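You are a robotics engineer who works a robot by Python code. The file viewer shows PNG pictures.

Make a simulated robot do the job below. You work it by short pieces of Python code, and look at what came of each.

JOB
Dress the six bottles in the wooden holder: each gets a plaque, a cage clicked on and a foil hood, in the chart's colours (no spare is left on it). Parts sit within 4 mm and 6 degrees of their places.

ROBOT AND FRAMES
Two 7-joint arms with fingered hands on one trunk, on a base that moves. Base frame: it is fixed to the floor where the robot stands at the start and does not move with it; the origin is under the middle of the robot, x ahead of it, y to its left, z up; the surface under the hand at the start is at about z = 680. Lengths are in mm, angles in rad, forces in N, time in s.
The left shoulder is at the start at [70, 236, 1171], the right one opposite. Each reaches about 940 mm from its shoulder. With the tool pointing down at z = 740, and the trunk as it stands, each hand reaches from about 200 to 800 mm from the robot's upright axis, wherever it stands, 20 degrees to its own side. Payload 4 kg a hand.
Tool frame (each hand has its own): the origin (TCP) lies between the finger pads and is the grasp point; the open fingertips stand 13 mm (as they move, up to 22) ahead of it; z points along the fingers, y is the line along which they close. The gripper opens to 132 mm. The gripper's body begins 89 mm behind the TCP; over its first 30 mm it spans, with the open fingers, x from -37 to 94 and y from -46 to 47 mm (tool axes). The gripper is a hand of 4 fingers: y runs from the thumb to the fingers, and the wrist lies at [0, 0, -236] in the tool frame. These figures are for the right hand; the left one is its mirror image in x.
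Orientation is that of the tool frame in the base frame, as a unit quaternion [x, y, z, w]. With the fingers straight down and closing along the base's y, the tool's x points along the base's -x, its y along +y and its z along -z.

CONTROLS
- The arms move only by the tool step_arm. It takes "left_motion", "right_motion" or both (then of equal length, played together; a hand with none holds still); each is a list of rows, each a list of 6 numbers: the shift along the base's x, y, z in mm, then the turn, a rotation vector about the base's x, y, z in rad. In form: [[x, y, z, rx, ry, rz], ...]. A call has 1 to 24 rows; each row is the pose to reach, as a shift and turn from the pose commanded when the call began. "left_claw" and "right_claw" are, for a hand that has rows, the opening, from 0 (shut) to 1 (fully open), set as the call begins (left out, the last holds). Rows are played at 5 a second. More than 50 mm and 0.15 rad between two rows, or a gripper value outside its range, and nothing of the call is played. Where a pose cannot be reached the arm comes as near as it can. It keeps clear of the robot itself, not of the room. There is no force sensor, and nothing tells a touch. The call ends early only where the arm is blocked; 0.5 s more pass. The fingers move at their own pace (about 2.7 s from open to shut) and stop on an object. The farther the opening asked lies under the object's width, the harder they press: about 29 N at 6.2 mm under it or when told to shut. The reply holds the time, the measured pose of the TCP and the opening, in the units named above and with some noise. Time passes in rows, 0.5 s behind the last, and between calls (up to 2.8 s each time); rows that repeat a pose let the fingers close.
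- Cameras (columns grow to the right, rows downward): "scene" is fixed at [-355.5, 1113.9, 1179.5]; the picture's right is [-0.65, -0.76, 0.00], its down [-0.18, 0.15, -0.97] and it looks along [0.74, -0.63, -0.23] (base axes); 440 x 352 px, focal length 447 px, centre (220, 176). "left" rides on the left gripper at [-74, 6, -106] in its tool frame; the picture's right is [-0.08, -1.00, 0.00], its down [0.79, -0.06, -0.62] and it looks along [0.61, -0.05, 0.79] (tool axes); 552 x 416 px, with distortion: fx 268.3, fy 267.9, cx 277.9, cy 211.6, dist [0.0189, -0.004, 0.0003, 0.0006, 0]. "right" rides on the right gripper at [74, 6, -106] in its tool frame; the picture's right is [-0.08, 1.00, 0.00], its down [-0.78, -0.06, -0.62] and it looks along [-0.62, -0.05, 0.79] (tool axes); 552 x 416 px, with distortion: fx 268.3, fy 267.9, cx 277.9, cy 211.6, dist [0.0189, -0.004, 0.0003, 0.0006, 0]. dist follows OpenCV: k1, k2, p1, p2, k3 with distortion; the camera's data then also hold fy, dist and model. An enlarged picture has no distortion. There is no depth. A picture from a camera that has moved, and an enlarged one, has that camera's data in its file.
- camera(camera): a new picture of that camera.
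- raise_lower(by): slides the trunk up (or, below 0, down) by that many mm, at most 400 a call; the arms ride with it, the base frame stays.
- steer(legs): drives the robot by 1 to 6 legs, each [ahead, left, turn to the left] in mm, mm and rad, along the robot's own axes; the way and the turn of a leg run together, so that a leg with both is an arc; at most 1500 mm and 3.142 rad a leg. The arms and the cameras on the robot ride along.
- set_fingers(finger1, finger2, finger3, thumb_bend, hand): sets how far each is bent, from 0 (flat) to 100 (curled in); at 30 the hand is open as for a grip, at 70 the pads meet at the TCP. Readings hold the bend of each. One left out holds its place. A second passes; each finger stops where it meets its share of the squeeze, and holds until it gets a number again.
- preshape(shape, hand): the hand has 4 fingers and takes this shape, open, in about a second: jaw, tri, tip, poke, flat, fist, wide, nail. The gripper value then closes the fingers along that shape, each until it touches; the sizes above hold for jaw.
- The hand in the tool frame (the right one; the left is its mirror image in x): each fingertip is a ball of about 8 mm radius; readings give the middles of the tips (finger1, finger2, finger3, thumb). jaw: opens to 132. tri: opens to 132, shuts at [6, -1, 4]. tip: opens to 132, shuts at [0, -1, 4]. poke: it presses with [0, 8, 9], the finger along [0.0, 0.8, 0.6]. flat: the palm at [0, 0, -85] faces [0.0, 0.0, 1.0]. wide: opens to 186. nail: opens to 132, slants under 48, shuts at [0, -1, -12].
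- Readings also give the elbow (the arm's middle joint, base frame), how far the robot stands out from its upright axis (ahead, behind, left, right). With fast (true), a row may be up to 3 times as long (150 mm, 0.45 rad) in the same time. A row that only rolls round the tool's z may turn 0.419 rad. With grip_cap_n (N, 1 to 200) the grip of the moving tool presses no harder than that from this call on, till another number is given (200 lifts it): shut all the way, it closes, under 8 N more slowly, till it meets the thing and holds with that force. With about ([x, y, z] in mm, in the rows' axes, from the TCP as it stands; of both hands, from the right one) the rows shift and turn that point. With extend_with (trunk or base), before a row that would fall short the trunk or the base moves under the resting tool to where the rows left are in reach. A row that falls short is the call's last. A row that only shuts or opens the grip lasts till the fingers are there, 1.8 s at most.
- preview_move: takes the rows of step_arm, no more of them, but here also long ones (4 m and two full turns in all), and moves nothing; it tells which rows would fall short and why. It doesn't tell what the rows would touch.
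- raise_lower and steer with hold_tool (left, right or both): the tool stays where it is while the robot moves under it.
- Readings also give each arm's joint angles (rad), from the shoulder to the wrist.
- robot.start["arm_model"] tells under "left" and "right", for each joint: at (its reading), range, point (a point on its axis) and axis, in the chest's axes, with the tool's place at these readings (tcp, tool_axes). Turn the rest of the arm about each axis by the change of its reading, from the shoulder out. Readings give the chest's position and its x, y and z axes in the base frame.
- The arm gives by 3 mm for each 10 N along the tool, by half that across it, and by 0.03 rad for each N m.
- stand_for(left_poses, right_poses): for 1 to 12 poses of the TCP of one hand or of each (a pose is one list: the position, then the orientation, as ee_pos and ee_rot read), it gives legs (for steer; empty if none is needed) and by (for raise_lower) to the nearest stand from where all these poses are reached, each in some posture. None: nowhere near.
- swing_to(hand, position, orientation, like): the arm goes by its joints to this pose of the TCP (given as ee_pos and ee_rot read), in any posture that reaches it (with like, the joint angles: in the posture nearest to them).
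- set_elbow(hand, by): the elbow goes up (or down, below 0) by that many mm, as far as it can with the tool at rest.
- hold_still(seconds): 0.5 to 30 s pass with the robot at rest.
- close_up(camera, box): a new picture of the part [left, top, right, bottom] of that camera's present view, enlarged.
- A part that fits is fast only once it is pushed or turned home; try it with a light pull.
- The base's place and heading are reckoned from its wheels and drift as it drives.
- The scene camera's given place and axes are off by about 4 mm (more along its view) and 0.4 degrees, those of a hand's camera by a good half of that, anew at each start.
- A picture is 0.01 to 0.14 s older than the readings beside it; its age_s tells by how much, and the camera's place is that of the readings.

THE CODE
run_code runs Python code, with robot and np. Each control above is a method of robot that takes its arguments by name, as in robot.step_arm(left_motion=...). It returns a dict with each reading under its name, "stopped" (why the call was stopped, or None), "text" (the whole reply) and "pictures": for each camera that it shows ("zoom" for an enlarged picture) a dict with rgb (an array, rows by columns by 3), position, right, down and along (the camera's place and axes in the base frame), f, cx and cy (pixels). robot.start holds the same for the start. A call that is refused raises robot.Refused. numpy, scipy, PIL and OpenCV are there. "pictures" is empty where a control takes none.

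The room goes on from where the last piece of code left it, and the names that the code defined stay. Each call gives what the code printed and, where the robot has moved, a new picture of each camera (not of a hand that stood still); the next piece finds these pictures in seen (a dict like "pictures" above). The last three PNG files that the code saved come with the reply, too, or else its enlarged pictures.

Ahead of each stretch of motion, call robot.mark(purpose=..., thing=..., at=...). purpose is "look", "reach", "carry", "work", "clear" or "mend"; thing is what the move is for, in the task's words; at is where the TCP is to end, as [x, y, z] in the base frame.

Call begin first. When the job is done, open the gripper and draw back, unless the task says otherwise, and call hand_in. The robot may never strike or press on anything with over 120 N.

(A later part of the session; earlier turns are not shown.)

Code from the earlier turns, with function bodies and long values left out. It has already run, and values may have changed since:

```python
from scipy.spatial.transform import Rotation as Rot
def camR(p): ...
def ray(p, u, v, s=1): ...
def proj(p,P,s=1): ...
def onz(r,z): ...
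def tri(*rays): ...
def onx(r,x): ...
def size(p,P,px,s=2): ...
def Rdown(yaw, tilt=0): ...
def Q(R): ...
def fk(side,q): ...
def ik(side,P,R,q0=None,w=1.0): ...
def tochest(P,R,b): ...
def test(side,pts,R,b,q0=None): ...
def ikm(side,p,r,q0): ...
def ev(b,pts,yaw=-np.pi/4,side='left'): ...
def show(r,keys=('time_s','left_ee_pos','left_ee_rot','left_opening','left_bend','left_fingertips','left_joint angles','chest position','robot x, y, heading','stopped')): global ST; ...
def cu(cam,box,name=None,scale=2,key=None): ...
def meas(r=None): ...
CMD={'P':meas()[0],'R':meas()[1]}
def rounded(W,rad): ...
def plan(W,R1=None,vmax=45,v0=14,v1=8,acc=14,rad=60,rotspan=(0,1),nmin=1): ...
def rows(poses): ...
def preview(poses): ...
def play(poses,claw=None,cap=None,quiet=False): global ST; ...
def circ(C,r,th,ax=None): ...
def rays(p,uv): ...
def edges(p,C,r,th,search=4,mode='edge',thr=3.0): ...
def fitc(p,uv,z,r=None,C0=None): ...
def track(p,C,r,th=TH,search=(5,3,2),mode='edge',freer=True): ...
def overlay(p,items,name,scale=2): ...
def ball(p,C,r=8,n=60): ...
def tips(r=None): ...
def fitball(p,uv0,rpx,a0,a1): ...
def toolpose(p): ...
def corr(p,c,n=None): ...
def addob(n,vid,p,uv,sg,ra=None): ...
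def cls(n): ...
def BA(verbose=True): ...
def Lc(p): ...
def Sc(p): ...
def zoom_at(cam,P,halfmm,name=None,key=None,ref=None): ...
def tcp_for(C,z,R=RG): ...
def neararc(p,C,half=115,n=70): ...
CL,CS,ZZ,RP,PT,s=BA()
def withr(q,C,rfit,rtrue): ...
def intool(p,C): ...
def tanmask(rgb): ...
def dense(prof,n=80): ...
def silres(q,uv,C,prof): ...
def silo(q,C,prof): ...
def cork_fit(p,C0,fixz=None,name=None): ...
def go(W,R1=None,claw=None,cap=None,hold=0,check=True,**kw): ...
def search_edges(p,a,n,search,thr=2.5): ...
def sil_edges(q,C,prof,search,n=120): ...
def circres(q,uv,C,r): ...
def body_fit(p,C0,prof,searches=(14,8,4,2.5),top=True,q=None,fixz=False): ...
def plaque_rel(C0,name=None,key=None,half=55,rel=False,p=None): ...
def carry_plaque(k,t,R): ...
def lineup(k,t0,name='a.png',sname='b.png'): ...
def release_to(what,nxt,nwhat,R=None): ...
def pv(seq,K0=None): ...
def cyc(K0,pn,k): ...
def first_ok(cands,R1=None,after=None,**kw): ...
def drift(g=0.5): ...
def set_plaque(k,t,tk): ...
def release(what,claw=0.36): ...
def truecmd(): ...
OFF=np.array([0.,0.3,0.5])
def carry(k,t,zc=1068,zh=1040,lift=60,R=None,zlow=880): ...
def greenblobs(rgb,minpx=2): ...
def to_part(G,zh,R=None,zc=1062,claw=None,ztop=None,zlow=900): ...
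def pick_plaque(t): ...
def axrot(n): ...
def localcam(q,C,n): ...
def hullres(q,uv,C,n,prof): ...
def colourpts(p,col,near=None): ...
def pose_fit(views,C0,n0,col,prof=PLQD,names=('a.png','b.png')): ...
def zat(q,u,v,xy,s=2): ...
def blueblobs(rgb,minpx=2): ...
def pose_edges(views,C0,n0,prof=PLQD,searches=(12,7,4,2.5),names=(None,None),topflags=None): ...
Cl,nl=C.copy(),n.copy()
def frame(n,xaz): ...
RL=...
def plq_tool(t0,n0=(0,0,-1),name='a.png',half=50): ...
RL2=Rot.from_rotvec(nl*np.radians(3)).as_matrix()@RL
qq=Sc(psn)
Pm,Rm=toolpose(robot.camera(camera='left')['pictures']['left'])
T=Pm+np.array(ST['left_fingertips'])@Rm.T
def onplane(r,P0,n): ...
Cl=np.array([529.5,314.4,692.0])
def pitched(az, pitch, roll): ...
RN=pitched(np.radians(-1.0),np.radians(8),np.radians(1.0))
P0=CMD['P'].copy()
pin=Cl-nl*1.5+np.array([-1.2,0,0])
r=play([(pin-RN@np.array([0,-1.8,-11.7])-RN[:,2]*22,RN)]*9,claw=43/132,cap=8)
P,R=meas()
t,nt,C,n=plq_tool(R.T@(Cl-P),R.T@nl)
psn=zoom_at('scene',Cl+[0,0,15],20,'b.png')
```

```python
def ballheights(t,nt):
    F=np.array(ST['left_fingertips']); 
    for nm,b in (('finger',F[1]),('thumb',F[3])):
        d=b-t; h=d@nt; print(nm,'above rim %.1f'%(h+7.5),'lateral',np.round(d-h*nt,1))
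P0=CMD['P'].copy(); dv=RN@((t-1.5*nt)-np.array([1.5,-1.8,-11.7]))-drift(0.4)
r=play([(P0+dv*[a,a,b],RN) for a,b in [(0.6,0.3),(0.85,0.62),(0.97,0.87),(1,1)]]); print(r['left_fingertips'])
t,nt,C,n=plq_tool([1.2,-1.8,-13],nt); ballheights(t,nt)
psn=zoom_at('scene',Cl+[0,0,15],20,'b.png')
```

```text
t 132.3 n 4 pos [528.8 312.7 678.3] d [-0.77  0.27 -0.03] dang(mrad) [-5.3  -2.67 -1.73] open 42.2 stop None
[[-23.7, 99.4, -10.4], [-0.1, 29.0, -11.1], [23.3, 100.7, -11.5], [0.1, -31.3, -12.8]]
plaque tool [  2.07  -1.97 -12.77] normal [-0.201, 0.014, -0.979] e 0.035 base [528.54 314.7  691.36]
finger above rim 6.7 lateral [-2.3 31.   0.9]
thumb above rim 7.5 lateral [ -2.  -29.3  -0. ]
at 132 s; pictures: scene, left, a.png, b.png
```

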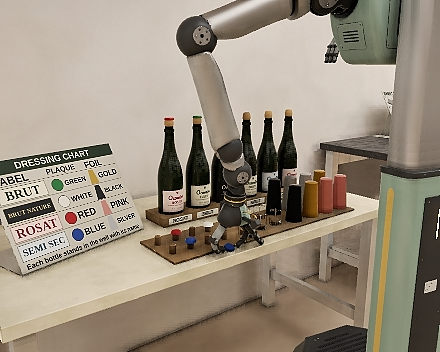

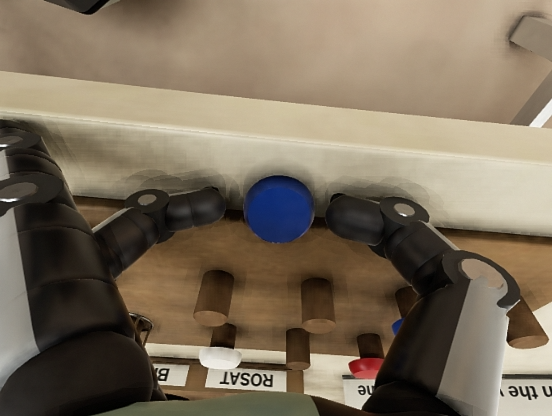

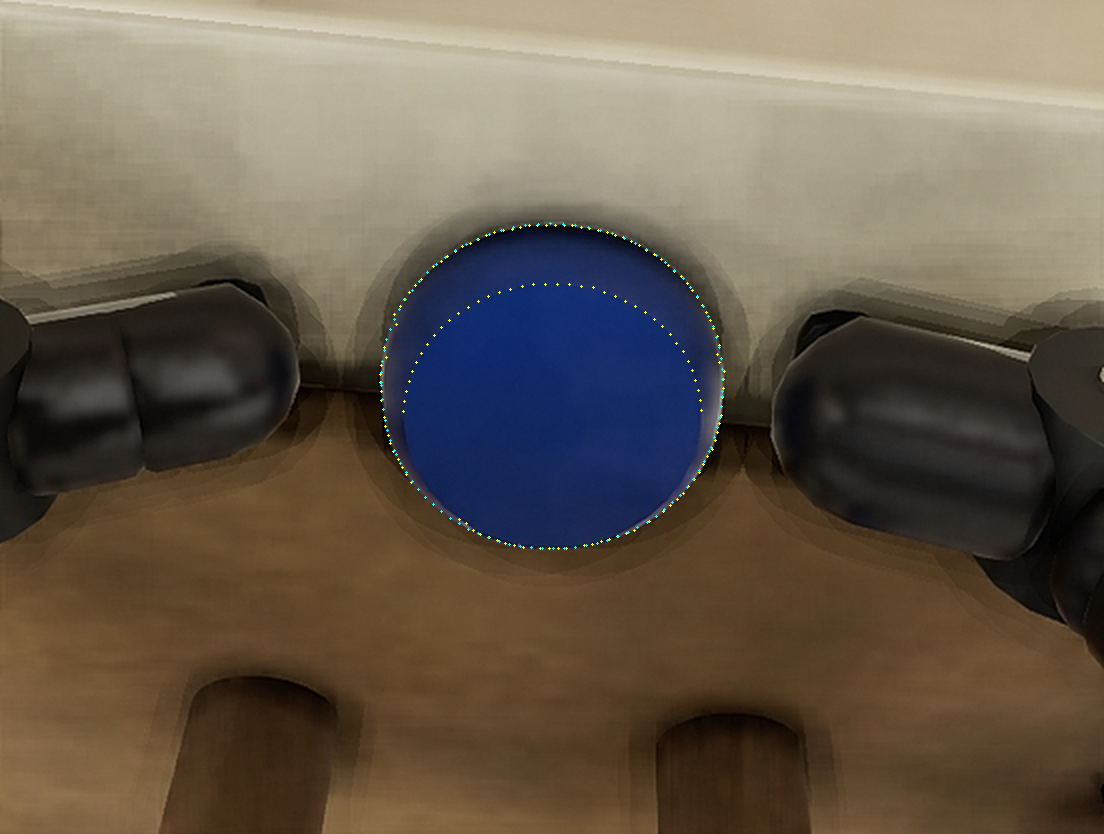

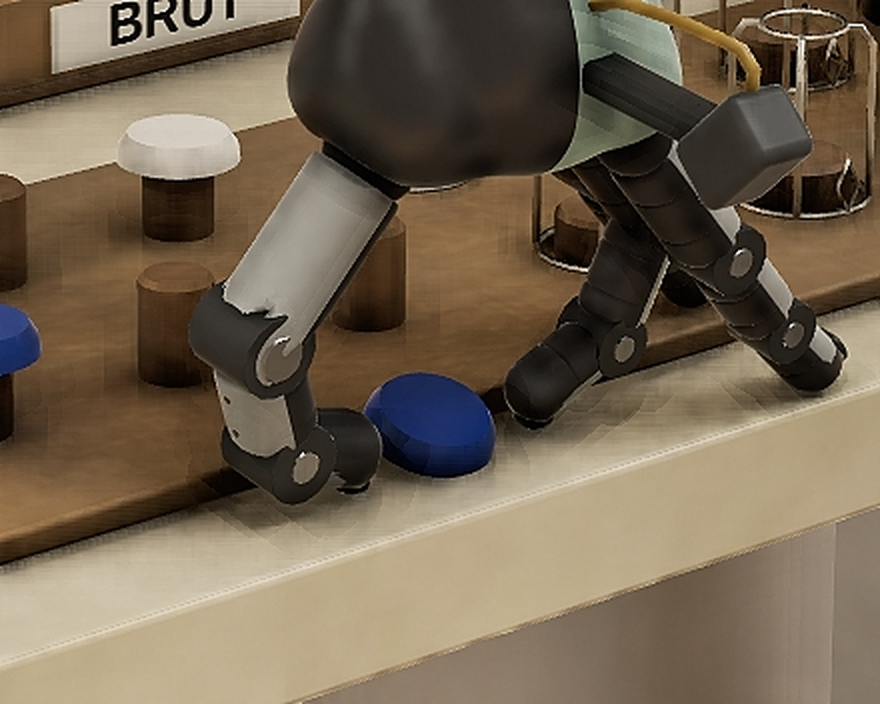

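```python
P0=CMD['P'].copy()
r=play([(P0+RN@np.array([1.0,0,1.2]),RN)])
t,nt,C,n=plq_tool(t,nt,None); ballheights(t,nt)
r=play([(CMD['P'].copy(),RN)]*9,claw=24/132,cap=2.5); print(r['left_fingertips'])
t,nt,C,n=plq_tool(t,nt); ballheights(t,nt)
```

```text
t 133.0 n 1 pos [531.3 312.1 677.5] d [ 0.58 -0.29  0.21] dang(mrad) [ 0.83 -2.75 -3.31] open 42.3 stop None
plaque tool [  0.92  -2.19 -13.82] normal [-0.204, 0.006, -0.979] e 0.030 base [530.08 314.09 691.36]
finger above rim 5.2 lateral [-1.5 31.2  0.5]
thumb above rim 6.5 lateral [ -1.  -29.1   0. ]
t 135.8 n 9 pos [530.5 310.9 677.7] d [-0.22 -1.49  0.41] dang(mrad) [-13.16  -4.61  -4.26] open 27.9 stop None
[[-23.6, 98.8, -8.9], [-0.4, 20.4, -11.8], [23.0, 98.6, -9.8], [-0.6, -24.7, -13.9]]
plaque tool [  0.17  -1.55 -13.42] normal [-0.199, 0.004, -0.98] e 0.038 base [528.62 312.74 692.07]
finger above rim 6.1 lateral [-0.8 22.   0.3]
thumb above rim 8.0 lateral [ -0.7 -23.1   0. ]
at 136 s; pictures: scene, left, a.png
```

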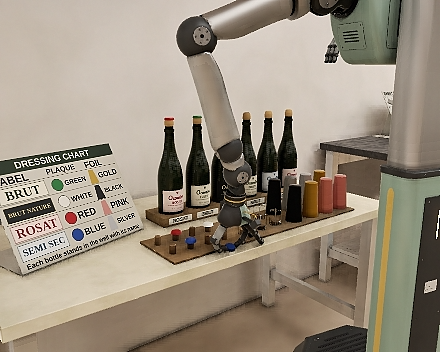

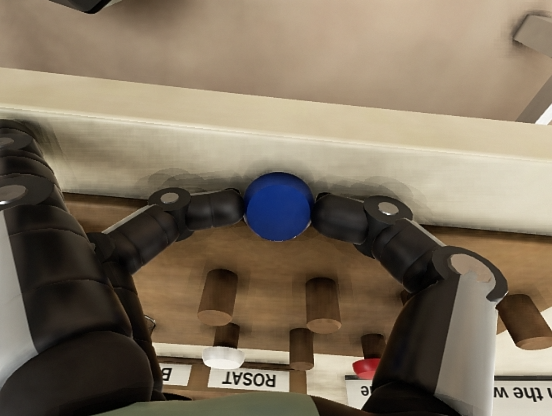

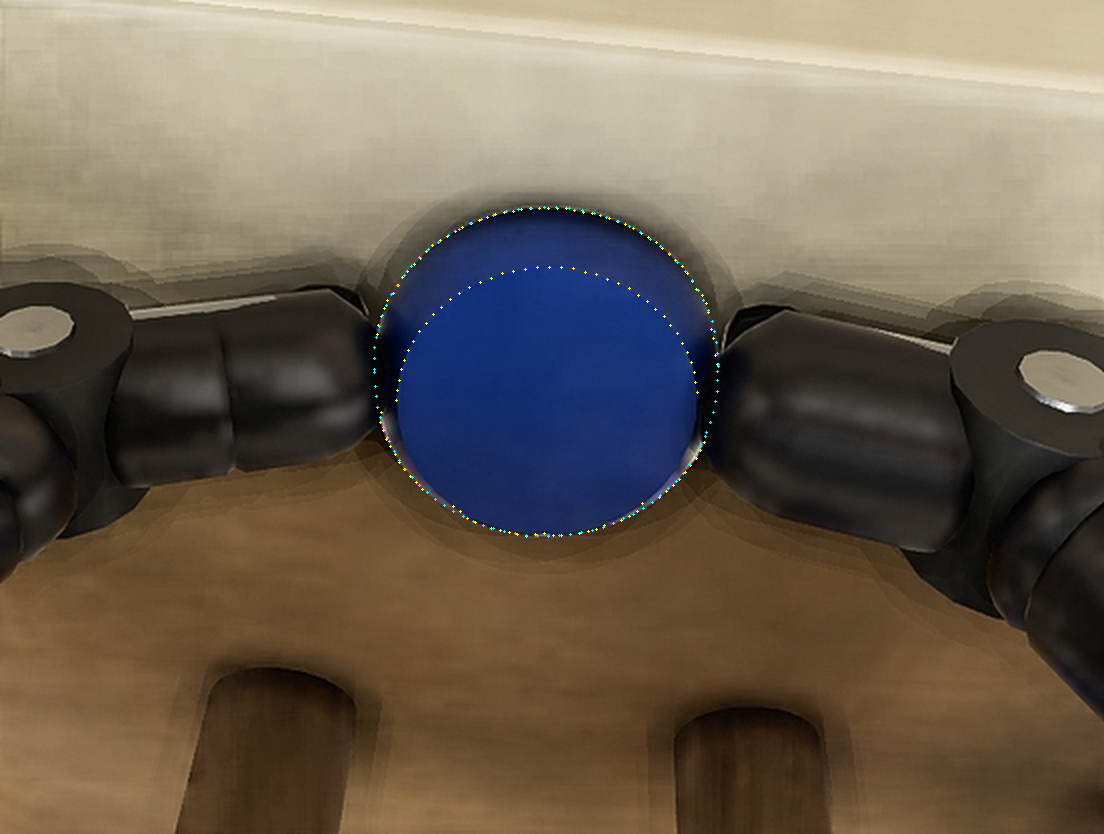

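```python
robot.mark(purpose='carry',thing='blue plaque onto the cork of the SEMI SEC bottle',at=[*PT['k5'][:2],1016])
P0=CMD['P'].copy()
r=play([(P0+nl*s_,RN) for s_ in (2,6,12,18)]); print(r['left_fingertips'])
t,nt,C,n=plq_tool(t,nt); ballheights(t,nt)
psn=zoom_at('scene',C,20,'b.png')
```

```text
t 137.0 n 4 pos [525.  310.9 694.1] d [ 0.44 -1.69 -0.1 ] dang(mrad) [-1.45 -2.69  0.55] open 27.9 stop None
[[-23.2, 97.0, -6.5], [-0.4, 20.4, -11.8], [22.8, 94.0, -4.8], [-0.6, -24.7, -13.9]]
plaque tool [  0.25  -1.55 -13.32] normal [-0.199, 0.008, -0.98] e 0.036 base [522.13 311.88 707.86]
finger above rim 6.3 lateral [-0.9 22.   0.4]
thumb above rim 8.0 lateral [ -0.7 -23.2  -0. ]
at 137 s; pictures: scene, left, a.png, b.png
```

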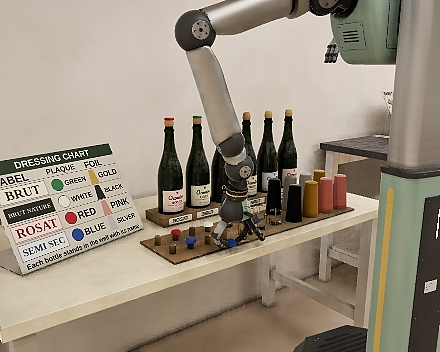

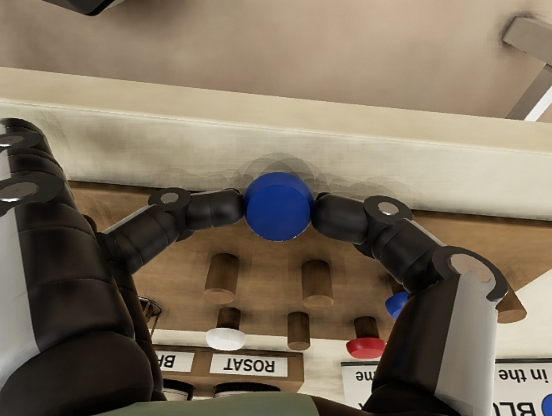

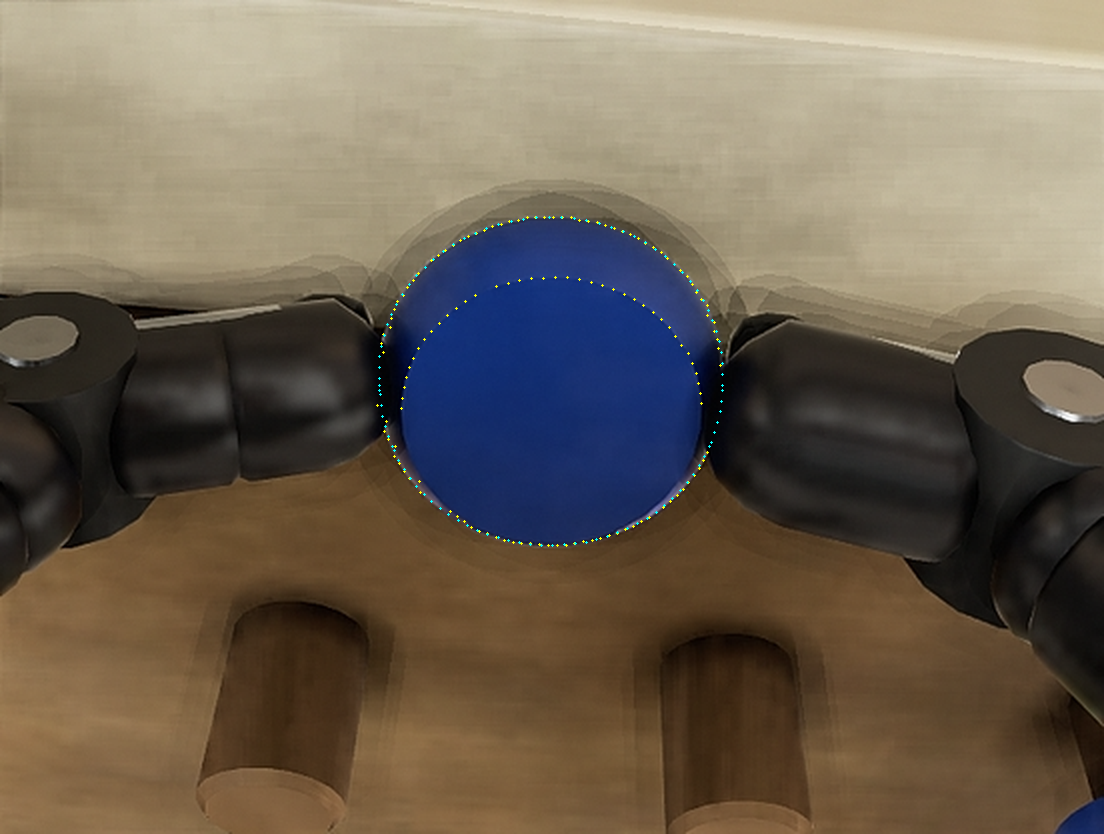

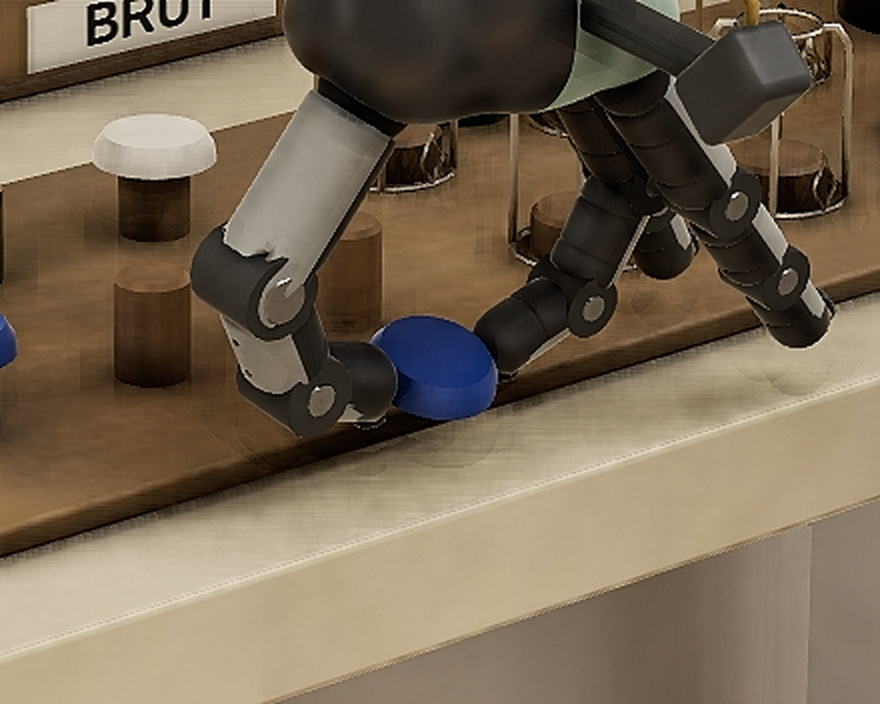

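```python
def level(nt,az):
    # hand orientation with tool x at azimuth az that makes the held part's axis nt point up
    R=Rdown(az); v=R@nt; a=np.cross(v,[0,0,1.]); s_=np.linalg.norm(a)
    return Rot.from_rotvec(a/s_*np.arctan2(s_,v[2])).as_matrix()@R if s_>1e-9 else R
RB=level(nt,np.radians(-88))
P0=CMD['P'].copy()
r=go([P0+[2,0,45],[590,300,765],[635,270,775]],RB,rad=30,v0=8,v1=6,acc=5,vmax=25,rotspan=(0.2,1)); print(r['left_fingertips'],r['left_joint angles'])
t,nt,C,n=plq_tool(t,nt); ballheights(t,nt); print(n)
```

```text
t 140.4 n 14 pos [634.9 269.7 774.3] d [-0.1 -0.3 -0.7] dang(mrad) [3.41 2.42 0.84] open 27.9 stop None
[[-23.2, 97.0, -6.5], [-0.4, 20.4, -11.8], [23.1, 92.6, -6.1], [-0.6, -24.7, -13.9]] [0.859, 1.251, -1.873, 1.901, -0.822, -0.616, -0.75]
plaque tool [  0.46  -1.53 -12.91] normal [-0.193, 0.008, -0.981] e 0.048 base [636.4  265.29 787.81]
finger above rim 6.8 lateral [-1.  21.9  0.4]
thumb above rim 8.5 lateral [ -0.9 -23.2  -0. ]
[ 0.   -0.01  1.  ]
at 140 s; pictures: scene, left, a.png
```

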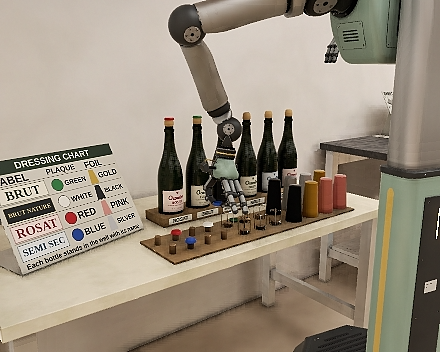

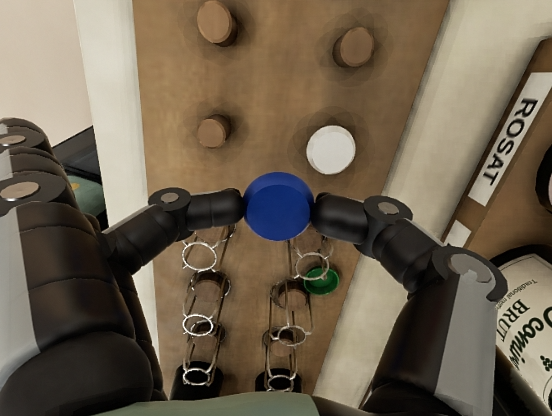

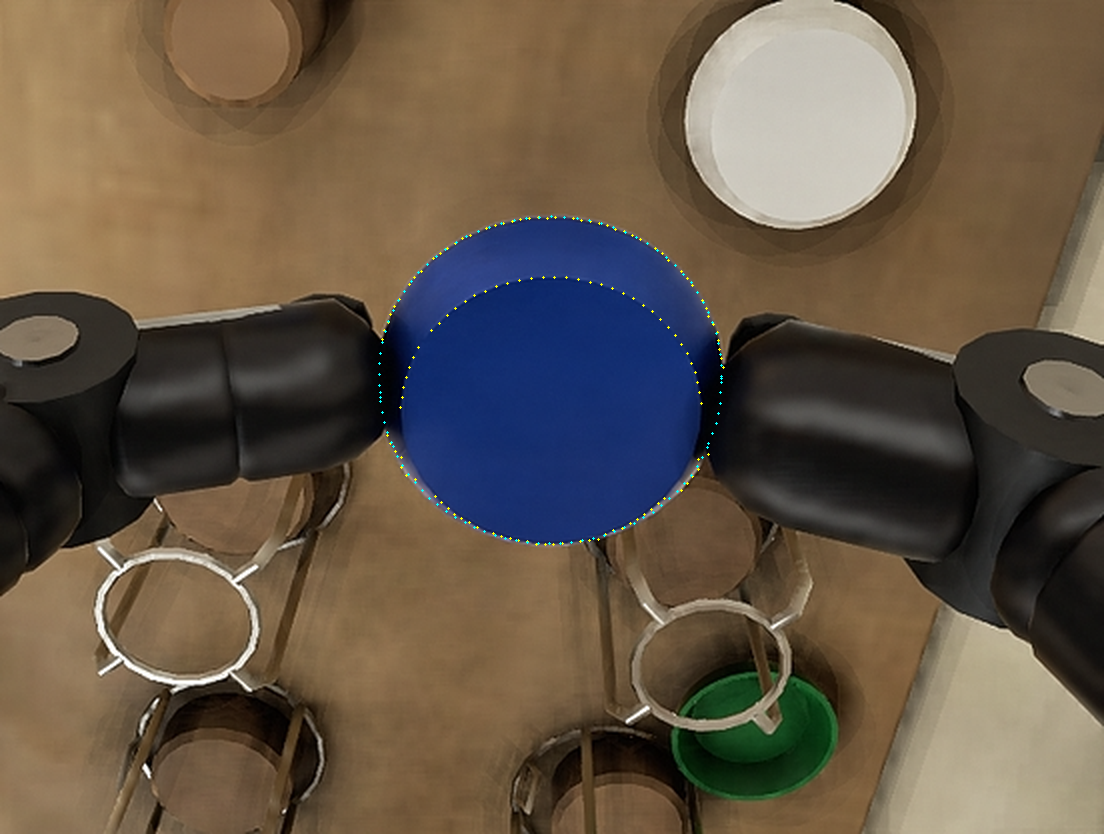

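```python
zoom_at('left',[697,150,692],50,None,key='Lgreen1')
K=PT['k5']; h=(K-RB@t-OFF); P0=CMD['P'].copy()
ps=plan([[680,110,880],[728,-110,1050],[h[0],h[1],1056],[h[0],h[1],h[2]+14.5]],RB,rad=[120,80,22],v0=8,acc=6,v1=4,vmax=36)
tx=preview(ps); print(len(ps),tx); assert tx.startswith('every')
r=play(ps); print(r['left_fingertips'],r['left_joint angles'])
t,nt,C,n=plq_tool(t,nt,None,half=55); print(n)
p=zoom_at('left',C,55); Ck,tk=cork_fit(p,PT['k5'],name='a.png'); print('cork - plaque (base)',Ck-C)
psn=zoom_at('scene',PT['k5']+[0,0,15],20,'b.png')
```

```text
22 every row is in reach
left fingertips at the last pose, as now bent (base frame): [[742.0, -135.0, 1040.0], [819.0, -156.0, 1039.0], [747.0, -180.0, 1029.0], [865.0, -155.0, 1041.0]]
t 145.7 n 22 pos [ 837.9 -151.2 1030.2] d [-1.64  2.    1.75] dang(mrad) [3.43 2.14 3.66] open 27.9 stop None
[[-23.2, 97.0, -6.5], [-0.4, 20.4, -11.8], [23.1, 92.6, -6.1], [-0.6, -24.7, -13.9]] [1.857, 0.045, -2.204, 1.417, -1.211, 0.393, 0.023]
plaque tool [  0.73  -1.56 -13.04] normal [-0.198, 0.004, -0.98] e 0.035 base [ 840.42 -154.85 1042.01]
[ 0.01 -0.    1.  ]
cork [ 841.35 -155.16 1026.76] tool [ 4.14 -2.63  1.81] n 172 e 0.06
cork - plaque (base) [  0.93  -0.31 -15.24]
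at 146 s; pictures: scene, left, a.png, b.png
```

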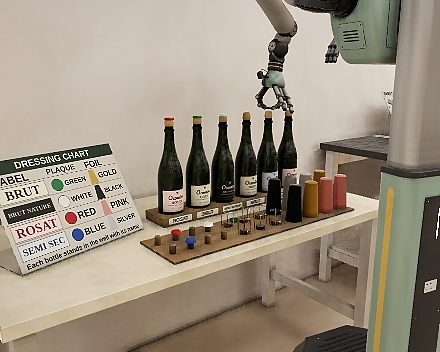

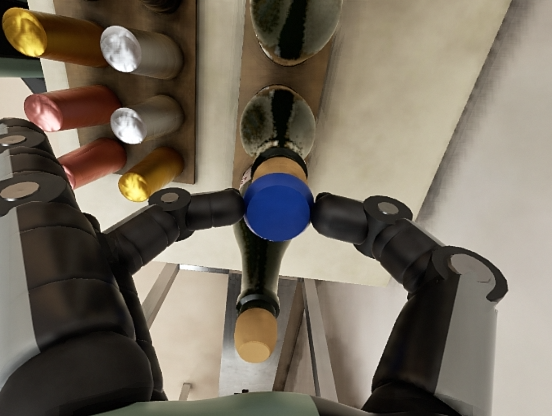

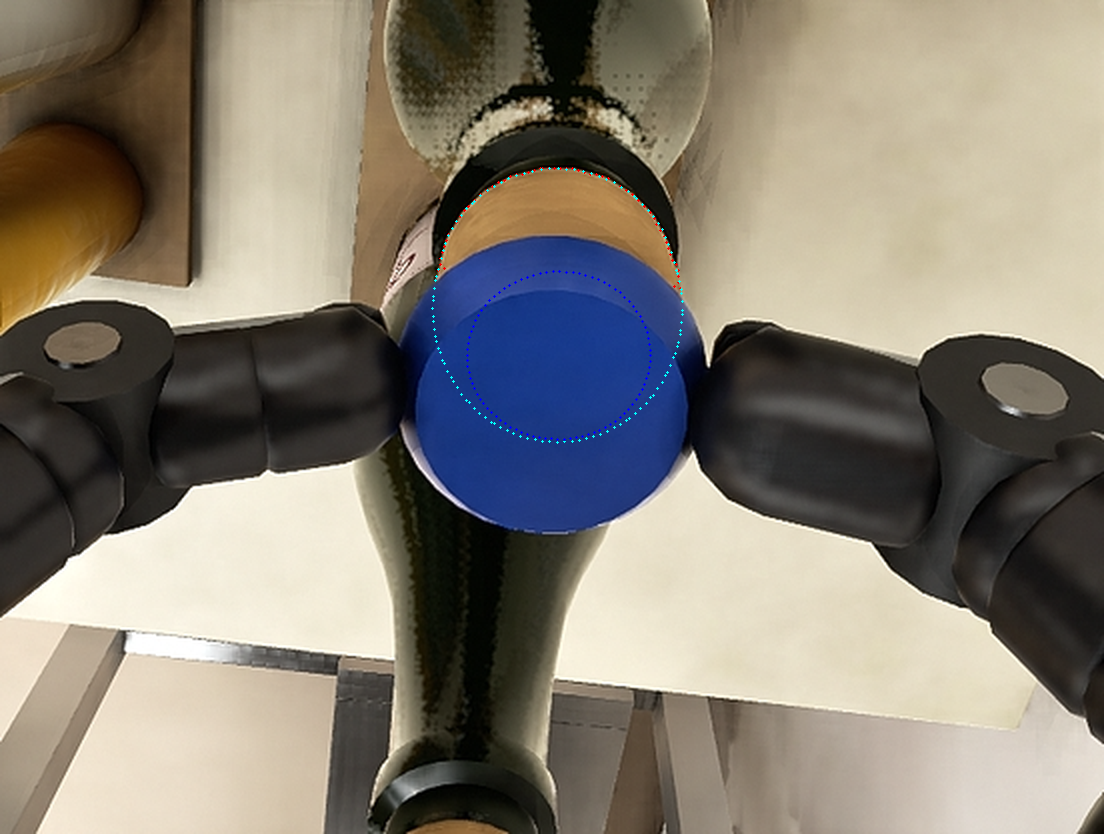

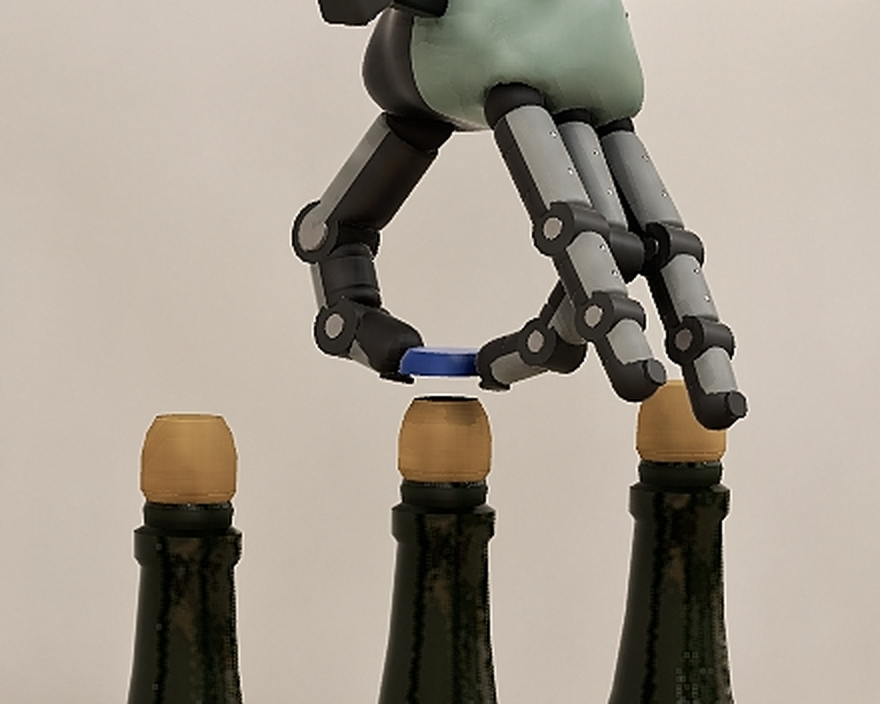

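```python
def lineup2(k,t,nt,name='a.png'):
    t,nt,C,n=plq_tool(t,nt,None,half=55)
    p=zoom_at('left',C,55); Ck,tk=cork_fit(p,PT[k],name=name); print('cork - plaque (base)',Ck-C,'n',n); return t,nt,Ck-C,Ck
def seat(k,t,nt,d):
    R=CMD['R']; P0=CMD['P'].copy(); dv=d+[0,0,1.9]-drift()
    play([(P0+dv*[a,a,b],R) for a,b in [(0.9,0.35),(1,0.7),(1,0.92),(1,1)]])
    t,nt,d,Ck=lineup2(k,t,nt)
    if np.hypot(*d[:2])>1.1 or -d[2]>3.3:
        assert np.hypot(*d[:2])<3 and -d[2]<5.5
        play([(CMD['P']+np.r_[d[:2],min(0,d[2]+2.6)],R)]); t,nt,d,Ck=lineup2(k,t,nt)
    assert np.hypot(*d[:2])<1.5 and -d[2]<3.5
    return Ck
Ck2=seat('k5',t,nt,Ck-C)
psn=zoom_at('scene',PT['k5']+[0,0,15],20,'b.png')
```

```text
t 147.0 n 4 pos [ 838.7 -150.9 1015.5] d [-0.95  1.76 -0.23] dang(mrad) [6.24 2.18 3.64] open 27.9 stop None
plaque tool [  0.69  -1.55 -13.13] normal [-0.2, 0.006, -0.98] e 0.037 base [ 840.58 -155.77 1028.31]
cork [ 832.73 -118.53 1154.61] tool [ -61.48    6.26 -129.21] n 930 e 0.00
cork - plaque (base) [ -7.86  37.25 126.3 ] n [ 0.01 -0.    1.  ]
Traceback (most recent call last):
  File "code87", line 14, in <module>
    Ck2=seat('k5',t,nt,Ck-C)
  File "code87", line 10, in seat
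    assert np.hypot(*d[:2])<3 and -d[2]<5.5
           ^^^^^^^^^^^^^^^^^^^^^^^^^^^^^^^^
AssertionError
at 147 s; pictures: scene, left, a.png
```

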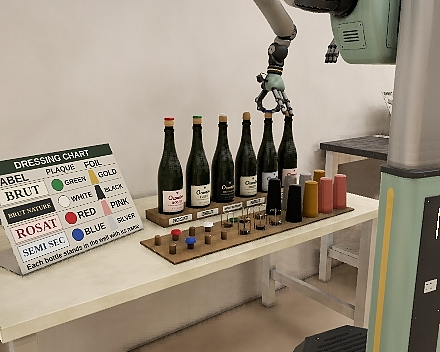

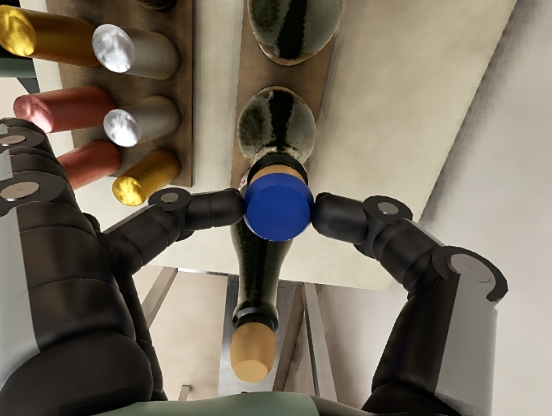

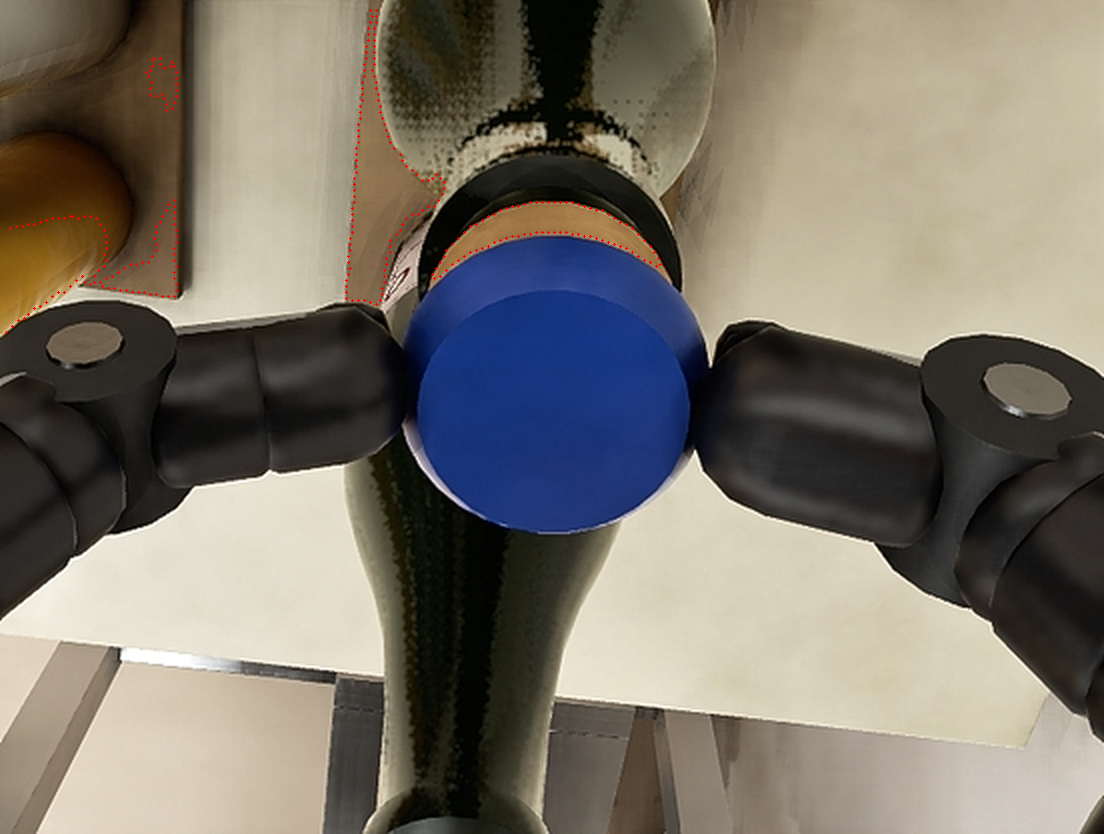

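```python
p=zoom_at('left',PT['k5'],55); Ck,tk=cork_fit(p,PT['k5'],fixz=1026.6,name='a.png')
psn=zoom_at('scene',PT['k5']+[0,0,15],20,'b.png')
```

```text
cork [ 840.51 -156.41 1026.6 ] tool [  1.66  -1.47 -11.58] n 137 e 0.05
at 147 s; pictures: a.png, b.png
```

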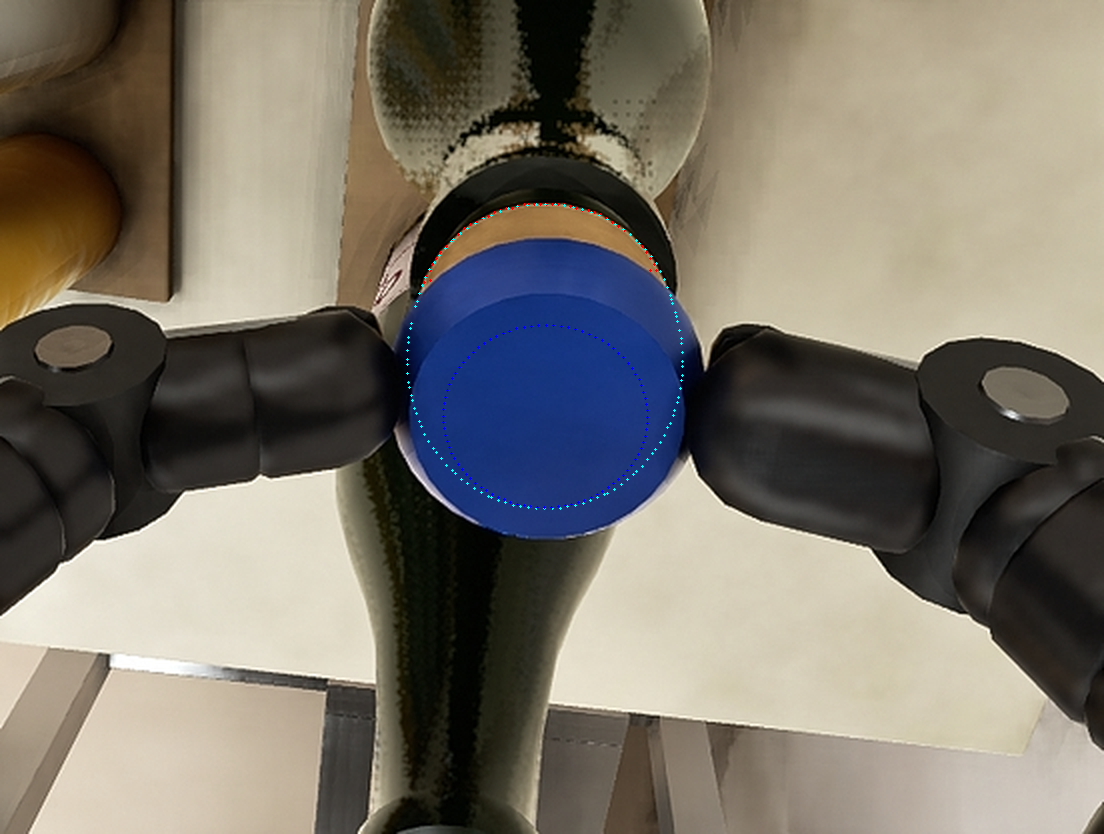

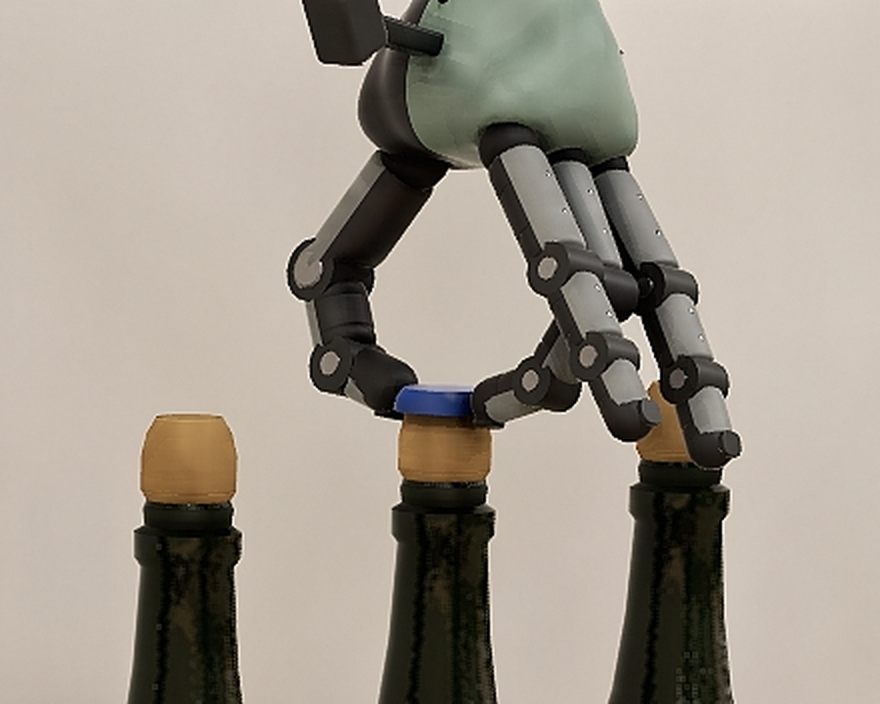

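```python
PT['k5']=np.array([841.0,-155.8,1027]); PT['k6']=np.array([836.4,-267.2,1027])
r=play([(CMD['P']+[0,-0.6,-1.5],RB)])
P0=CMD['P'].copy(); robot.mark(purpose='clear',thing='blue plaque on the SEMI SEC bottle',at=[P0[0],P0[1],1056])
r=play([(P0,RB)],claw=44/132,cap=8); print(r['left_fingertips'])
assert r['left_opening']>39
RR=pitched(np.radians(-92),0,np.radians(1.5))
PT['r2']=np.array([675.5,396.0,715.2])
robot.mark(purpose='reach',thing='second red plaque on the tray',at=[*PT['r2'][:2],700])
r=to_part(PT['r2']+[-1.6,0,0],724,R=RR,zc=1052,ztop=800); print(r['left_fingertips'])
P,R=meas(); t,nt,C,n=plq_tool(R.T@(PT['r2']-P),R.T@[0,0,1],half=60)
psn=zoom_at('scene',PT['k5'],20,'b.png')
```

```text
t 147.4 n 1 pos [ 838.7 -153.3 1014.2] d [-0.95 -0.04 -0.03] dang(mrad) [6.24 2.18 3.64] open 27.9 stop None
t 149.1 n 1 pos [ 838.7 -153.4 1014.2] d [-0.95 -0.14 -0.03] dang(mrad) [6.24 2.18 3.64] open 42.0 stop None
[[-23.2, 97.0, -6.5], [0.2, 29.7, -10.8], [23.3, 102.2, -11.7], [-0.1, -32.1, -12.3]]
t 154.3 n 20 pos [675.  396.5 726.9] d [1.1 0.8 2.9] dang(mrad) [ 2.37  2.09 -3.34] open 42.4 stop None
[0.932, 1.307, -2.126, 1.436, -0.415, -0.024, -1.199] [292.0, -90.8, 1385.1]
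[[-23.6, 102.3, -12.0], [0.2, 29.7, -10.8], [24.1, 103.2, -12.4], [-0.1, -32.1, -12.3]]
plaque tool [ 1.69 -3.67 12.06] normal [0.0, 0.03, -1.0] e 0.031 base [677.22 393.61 715.59]
at 154 s; pictures: scene, left, a.png, b.png
```

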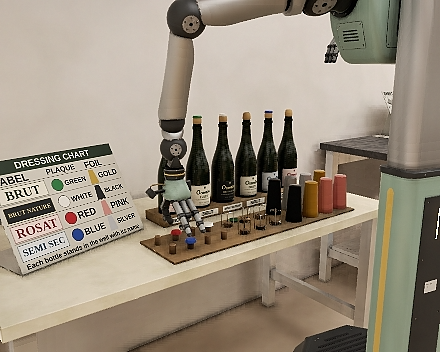

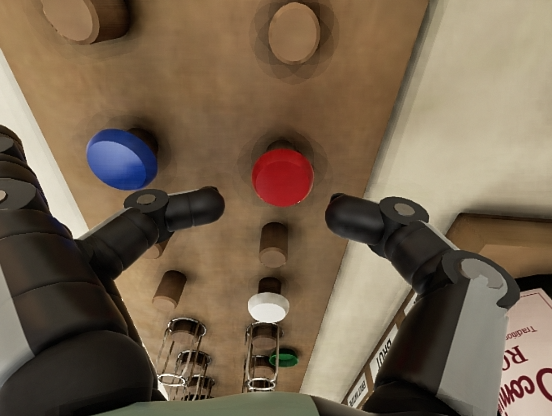

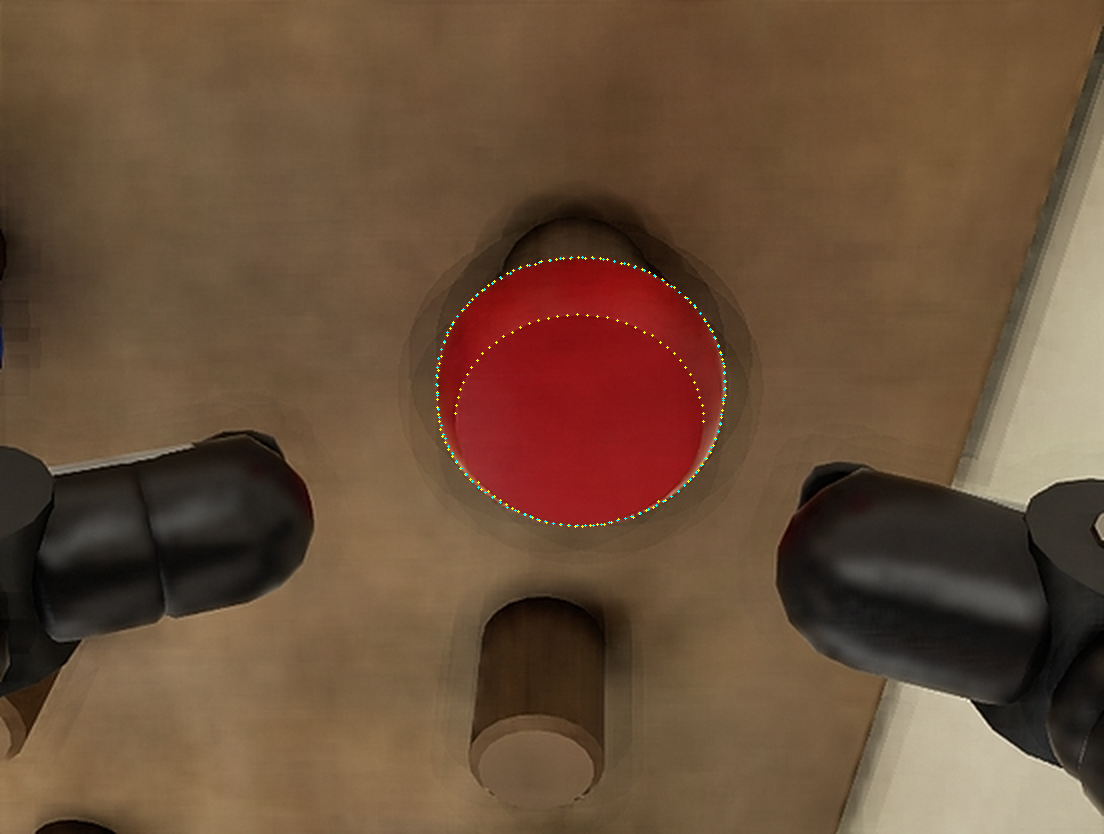

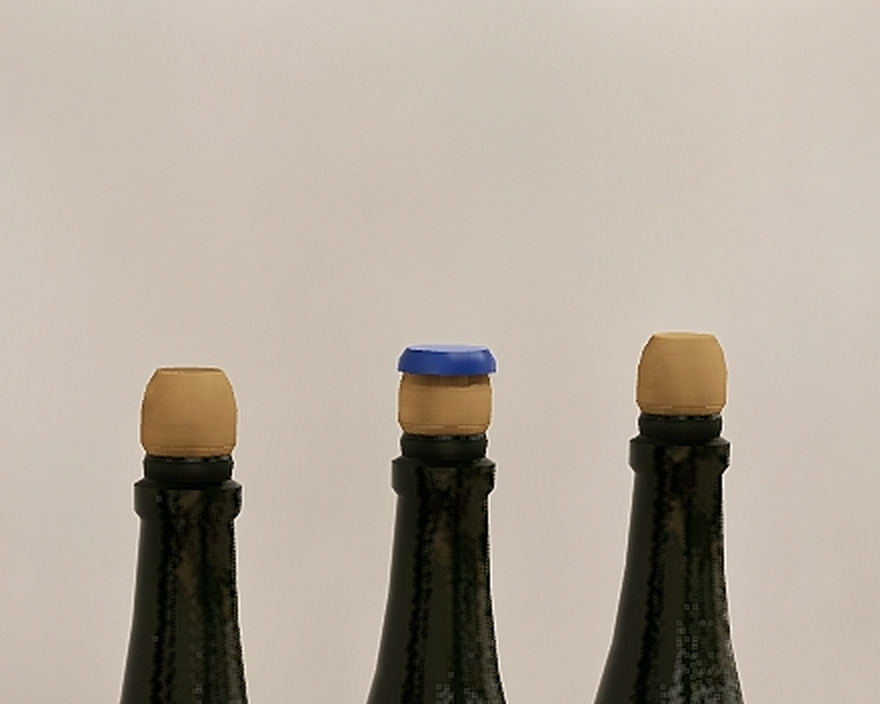

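```python
RR2=pitched(np.radians(-95.5),0,np.radians(1.5))
GN=np.array([0,-1.6,-15.6])
P0=CMD['P'].copy(); dv=(RR@t-RR2@GN)-drift(0.5)
r=play([(P0+dv*[a,a,b],RR2) for a,b in [(0.8,0.3),(1,0.65),(1,0.9),(1,1)]])
t,nt,C,n=plq_tool(GN,nt,None); ballheights(t,nt)
e=t-GN
if abs(e[0])>0.9 or abs(e[2])>0.8:
    play([(CMD['P']+RR2@e,RR2)]); t,nt,C,n=plq_tool(GN,nt,None); ballheights(t,nt)
assert abs(t[0])<1.3 and abs(t[2]-GN[2])<1.2
r=play([(CMD['P'].copy(),RR2)]*7,claw=24/132,cap=2.5); print(r['left_fingertips'])
t,nt,C,n=plq_tool(t,nt); ballheights(t,nt)
psn=zoom_at('scene',C+[-30,0,0],20,'b.png')
```

```text
t 155.5 n 4 pos [675.2 393.7 699.2] d [-0.54 -0.63  1.71] dang(mrad) [-5.61 -1.85 -1.52] open 42.4 stop None
plaque tool [ -0.46  -1.79 -15.91] normal [0.004, 0.021, -1.0] e 0.024 base [675.84 394.7  713.83]
finger above rim 3.1 lateral [ 0.7 31.6  0.7]
thumb above rim 3.2 lateral [  0.4 -30.2  -0.6]
t 157.7 n 7 pos [675.5 393.6 699.4] d [-0.24 -0.73  1.91] dang(mrad) [-5.61 -1.85 -1.52] open 28.1 stop None
[[-23.0, 93.7, -5.7], [0.2, 21.8, -11.5], [22.6, 92.7, -4.7], [0.7, -25.9, -11.7]]
plaque tool [ -0.94  -1.56 -15.71] normal [0.008, 0.007, -1.0] e 0.027 base [675.99 395.12 713.92]
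finger above rim 3.5 lateral [ 1.2 23.4  0.2]
thumb above rim 3.3 lateral [  1.7 -24.3  -0.2]
at 158 s; pictures: scene, left, a.png, b.png
```

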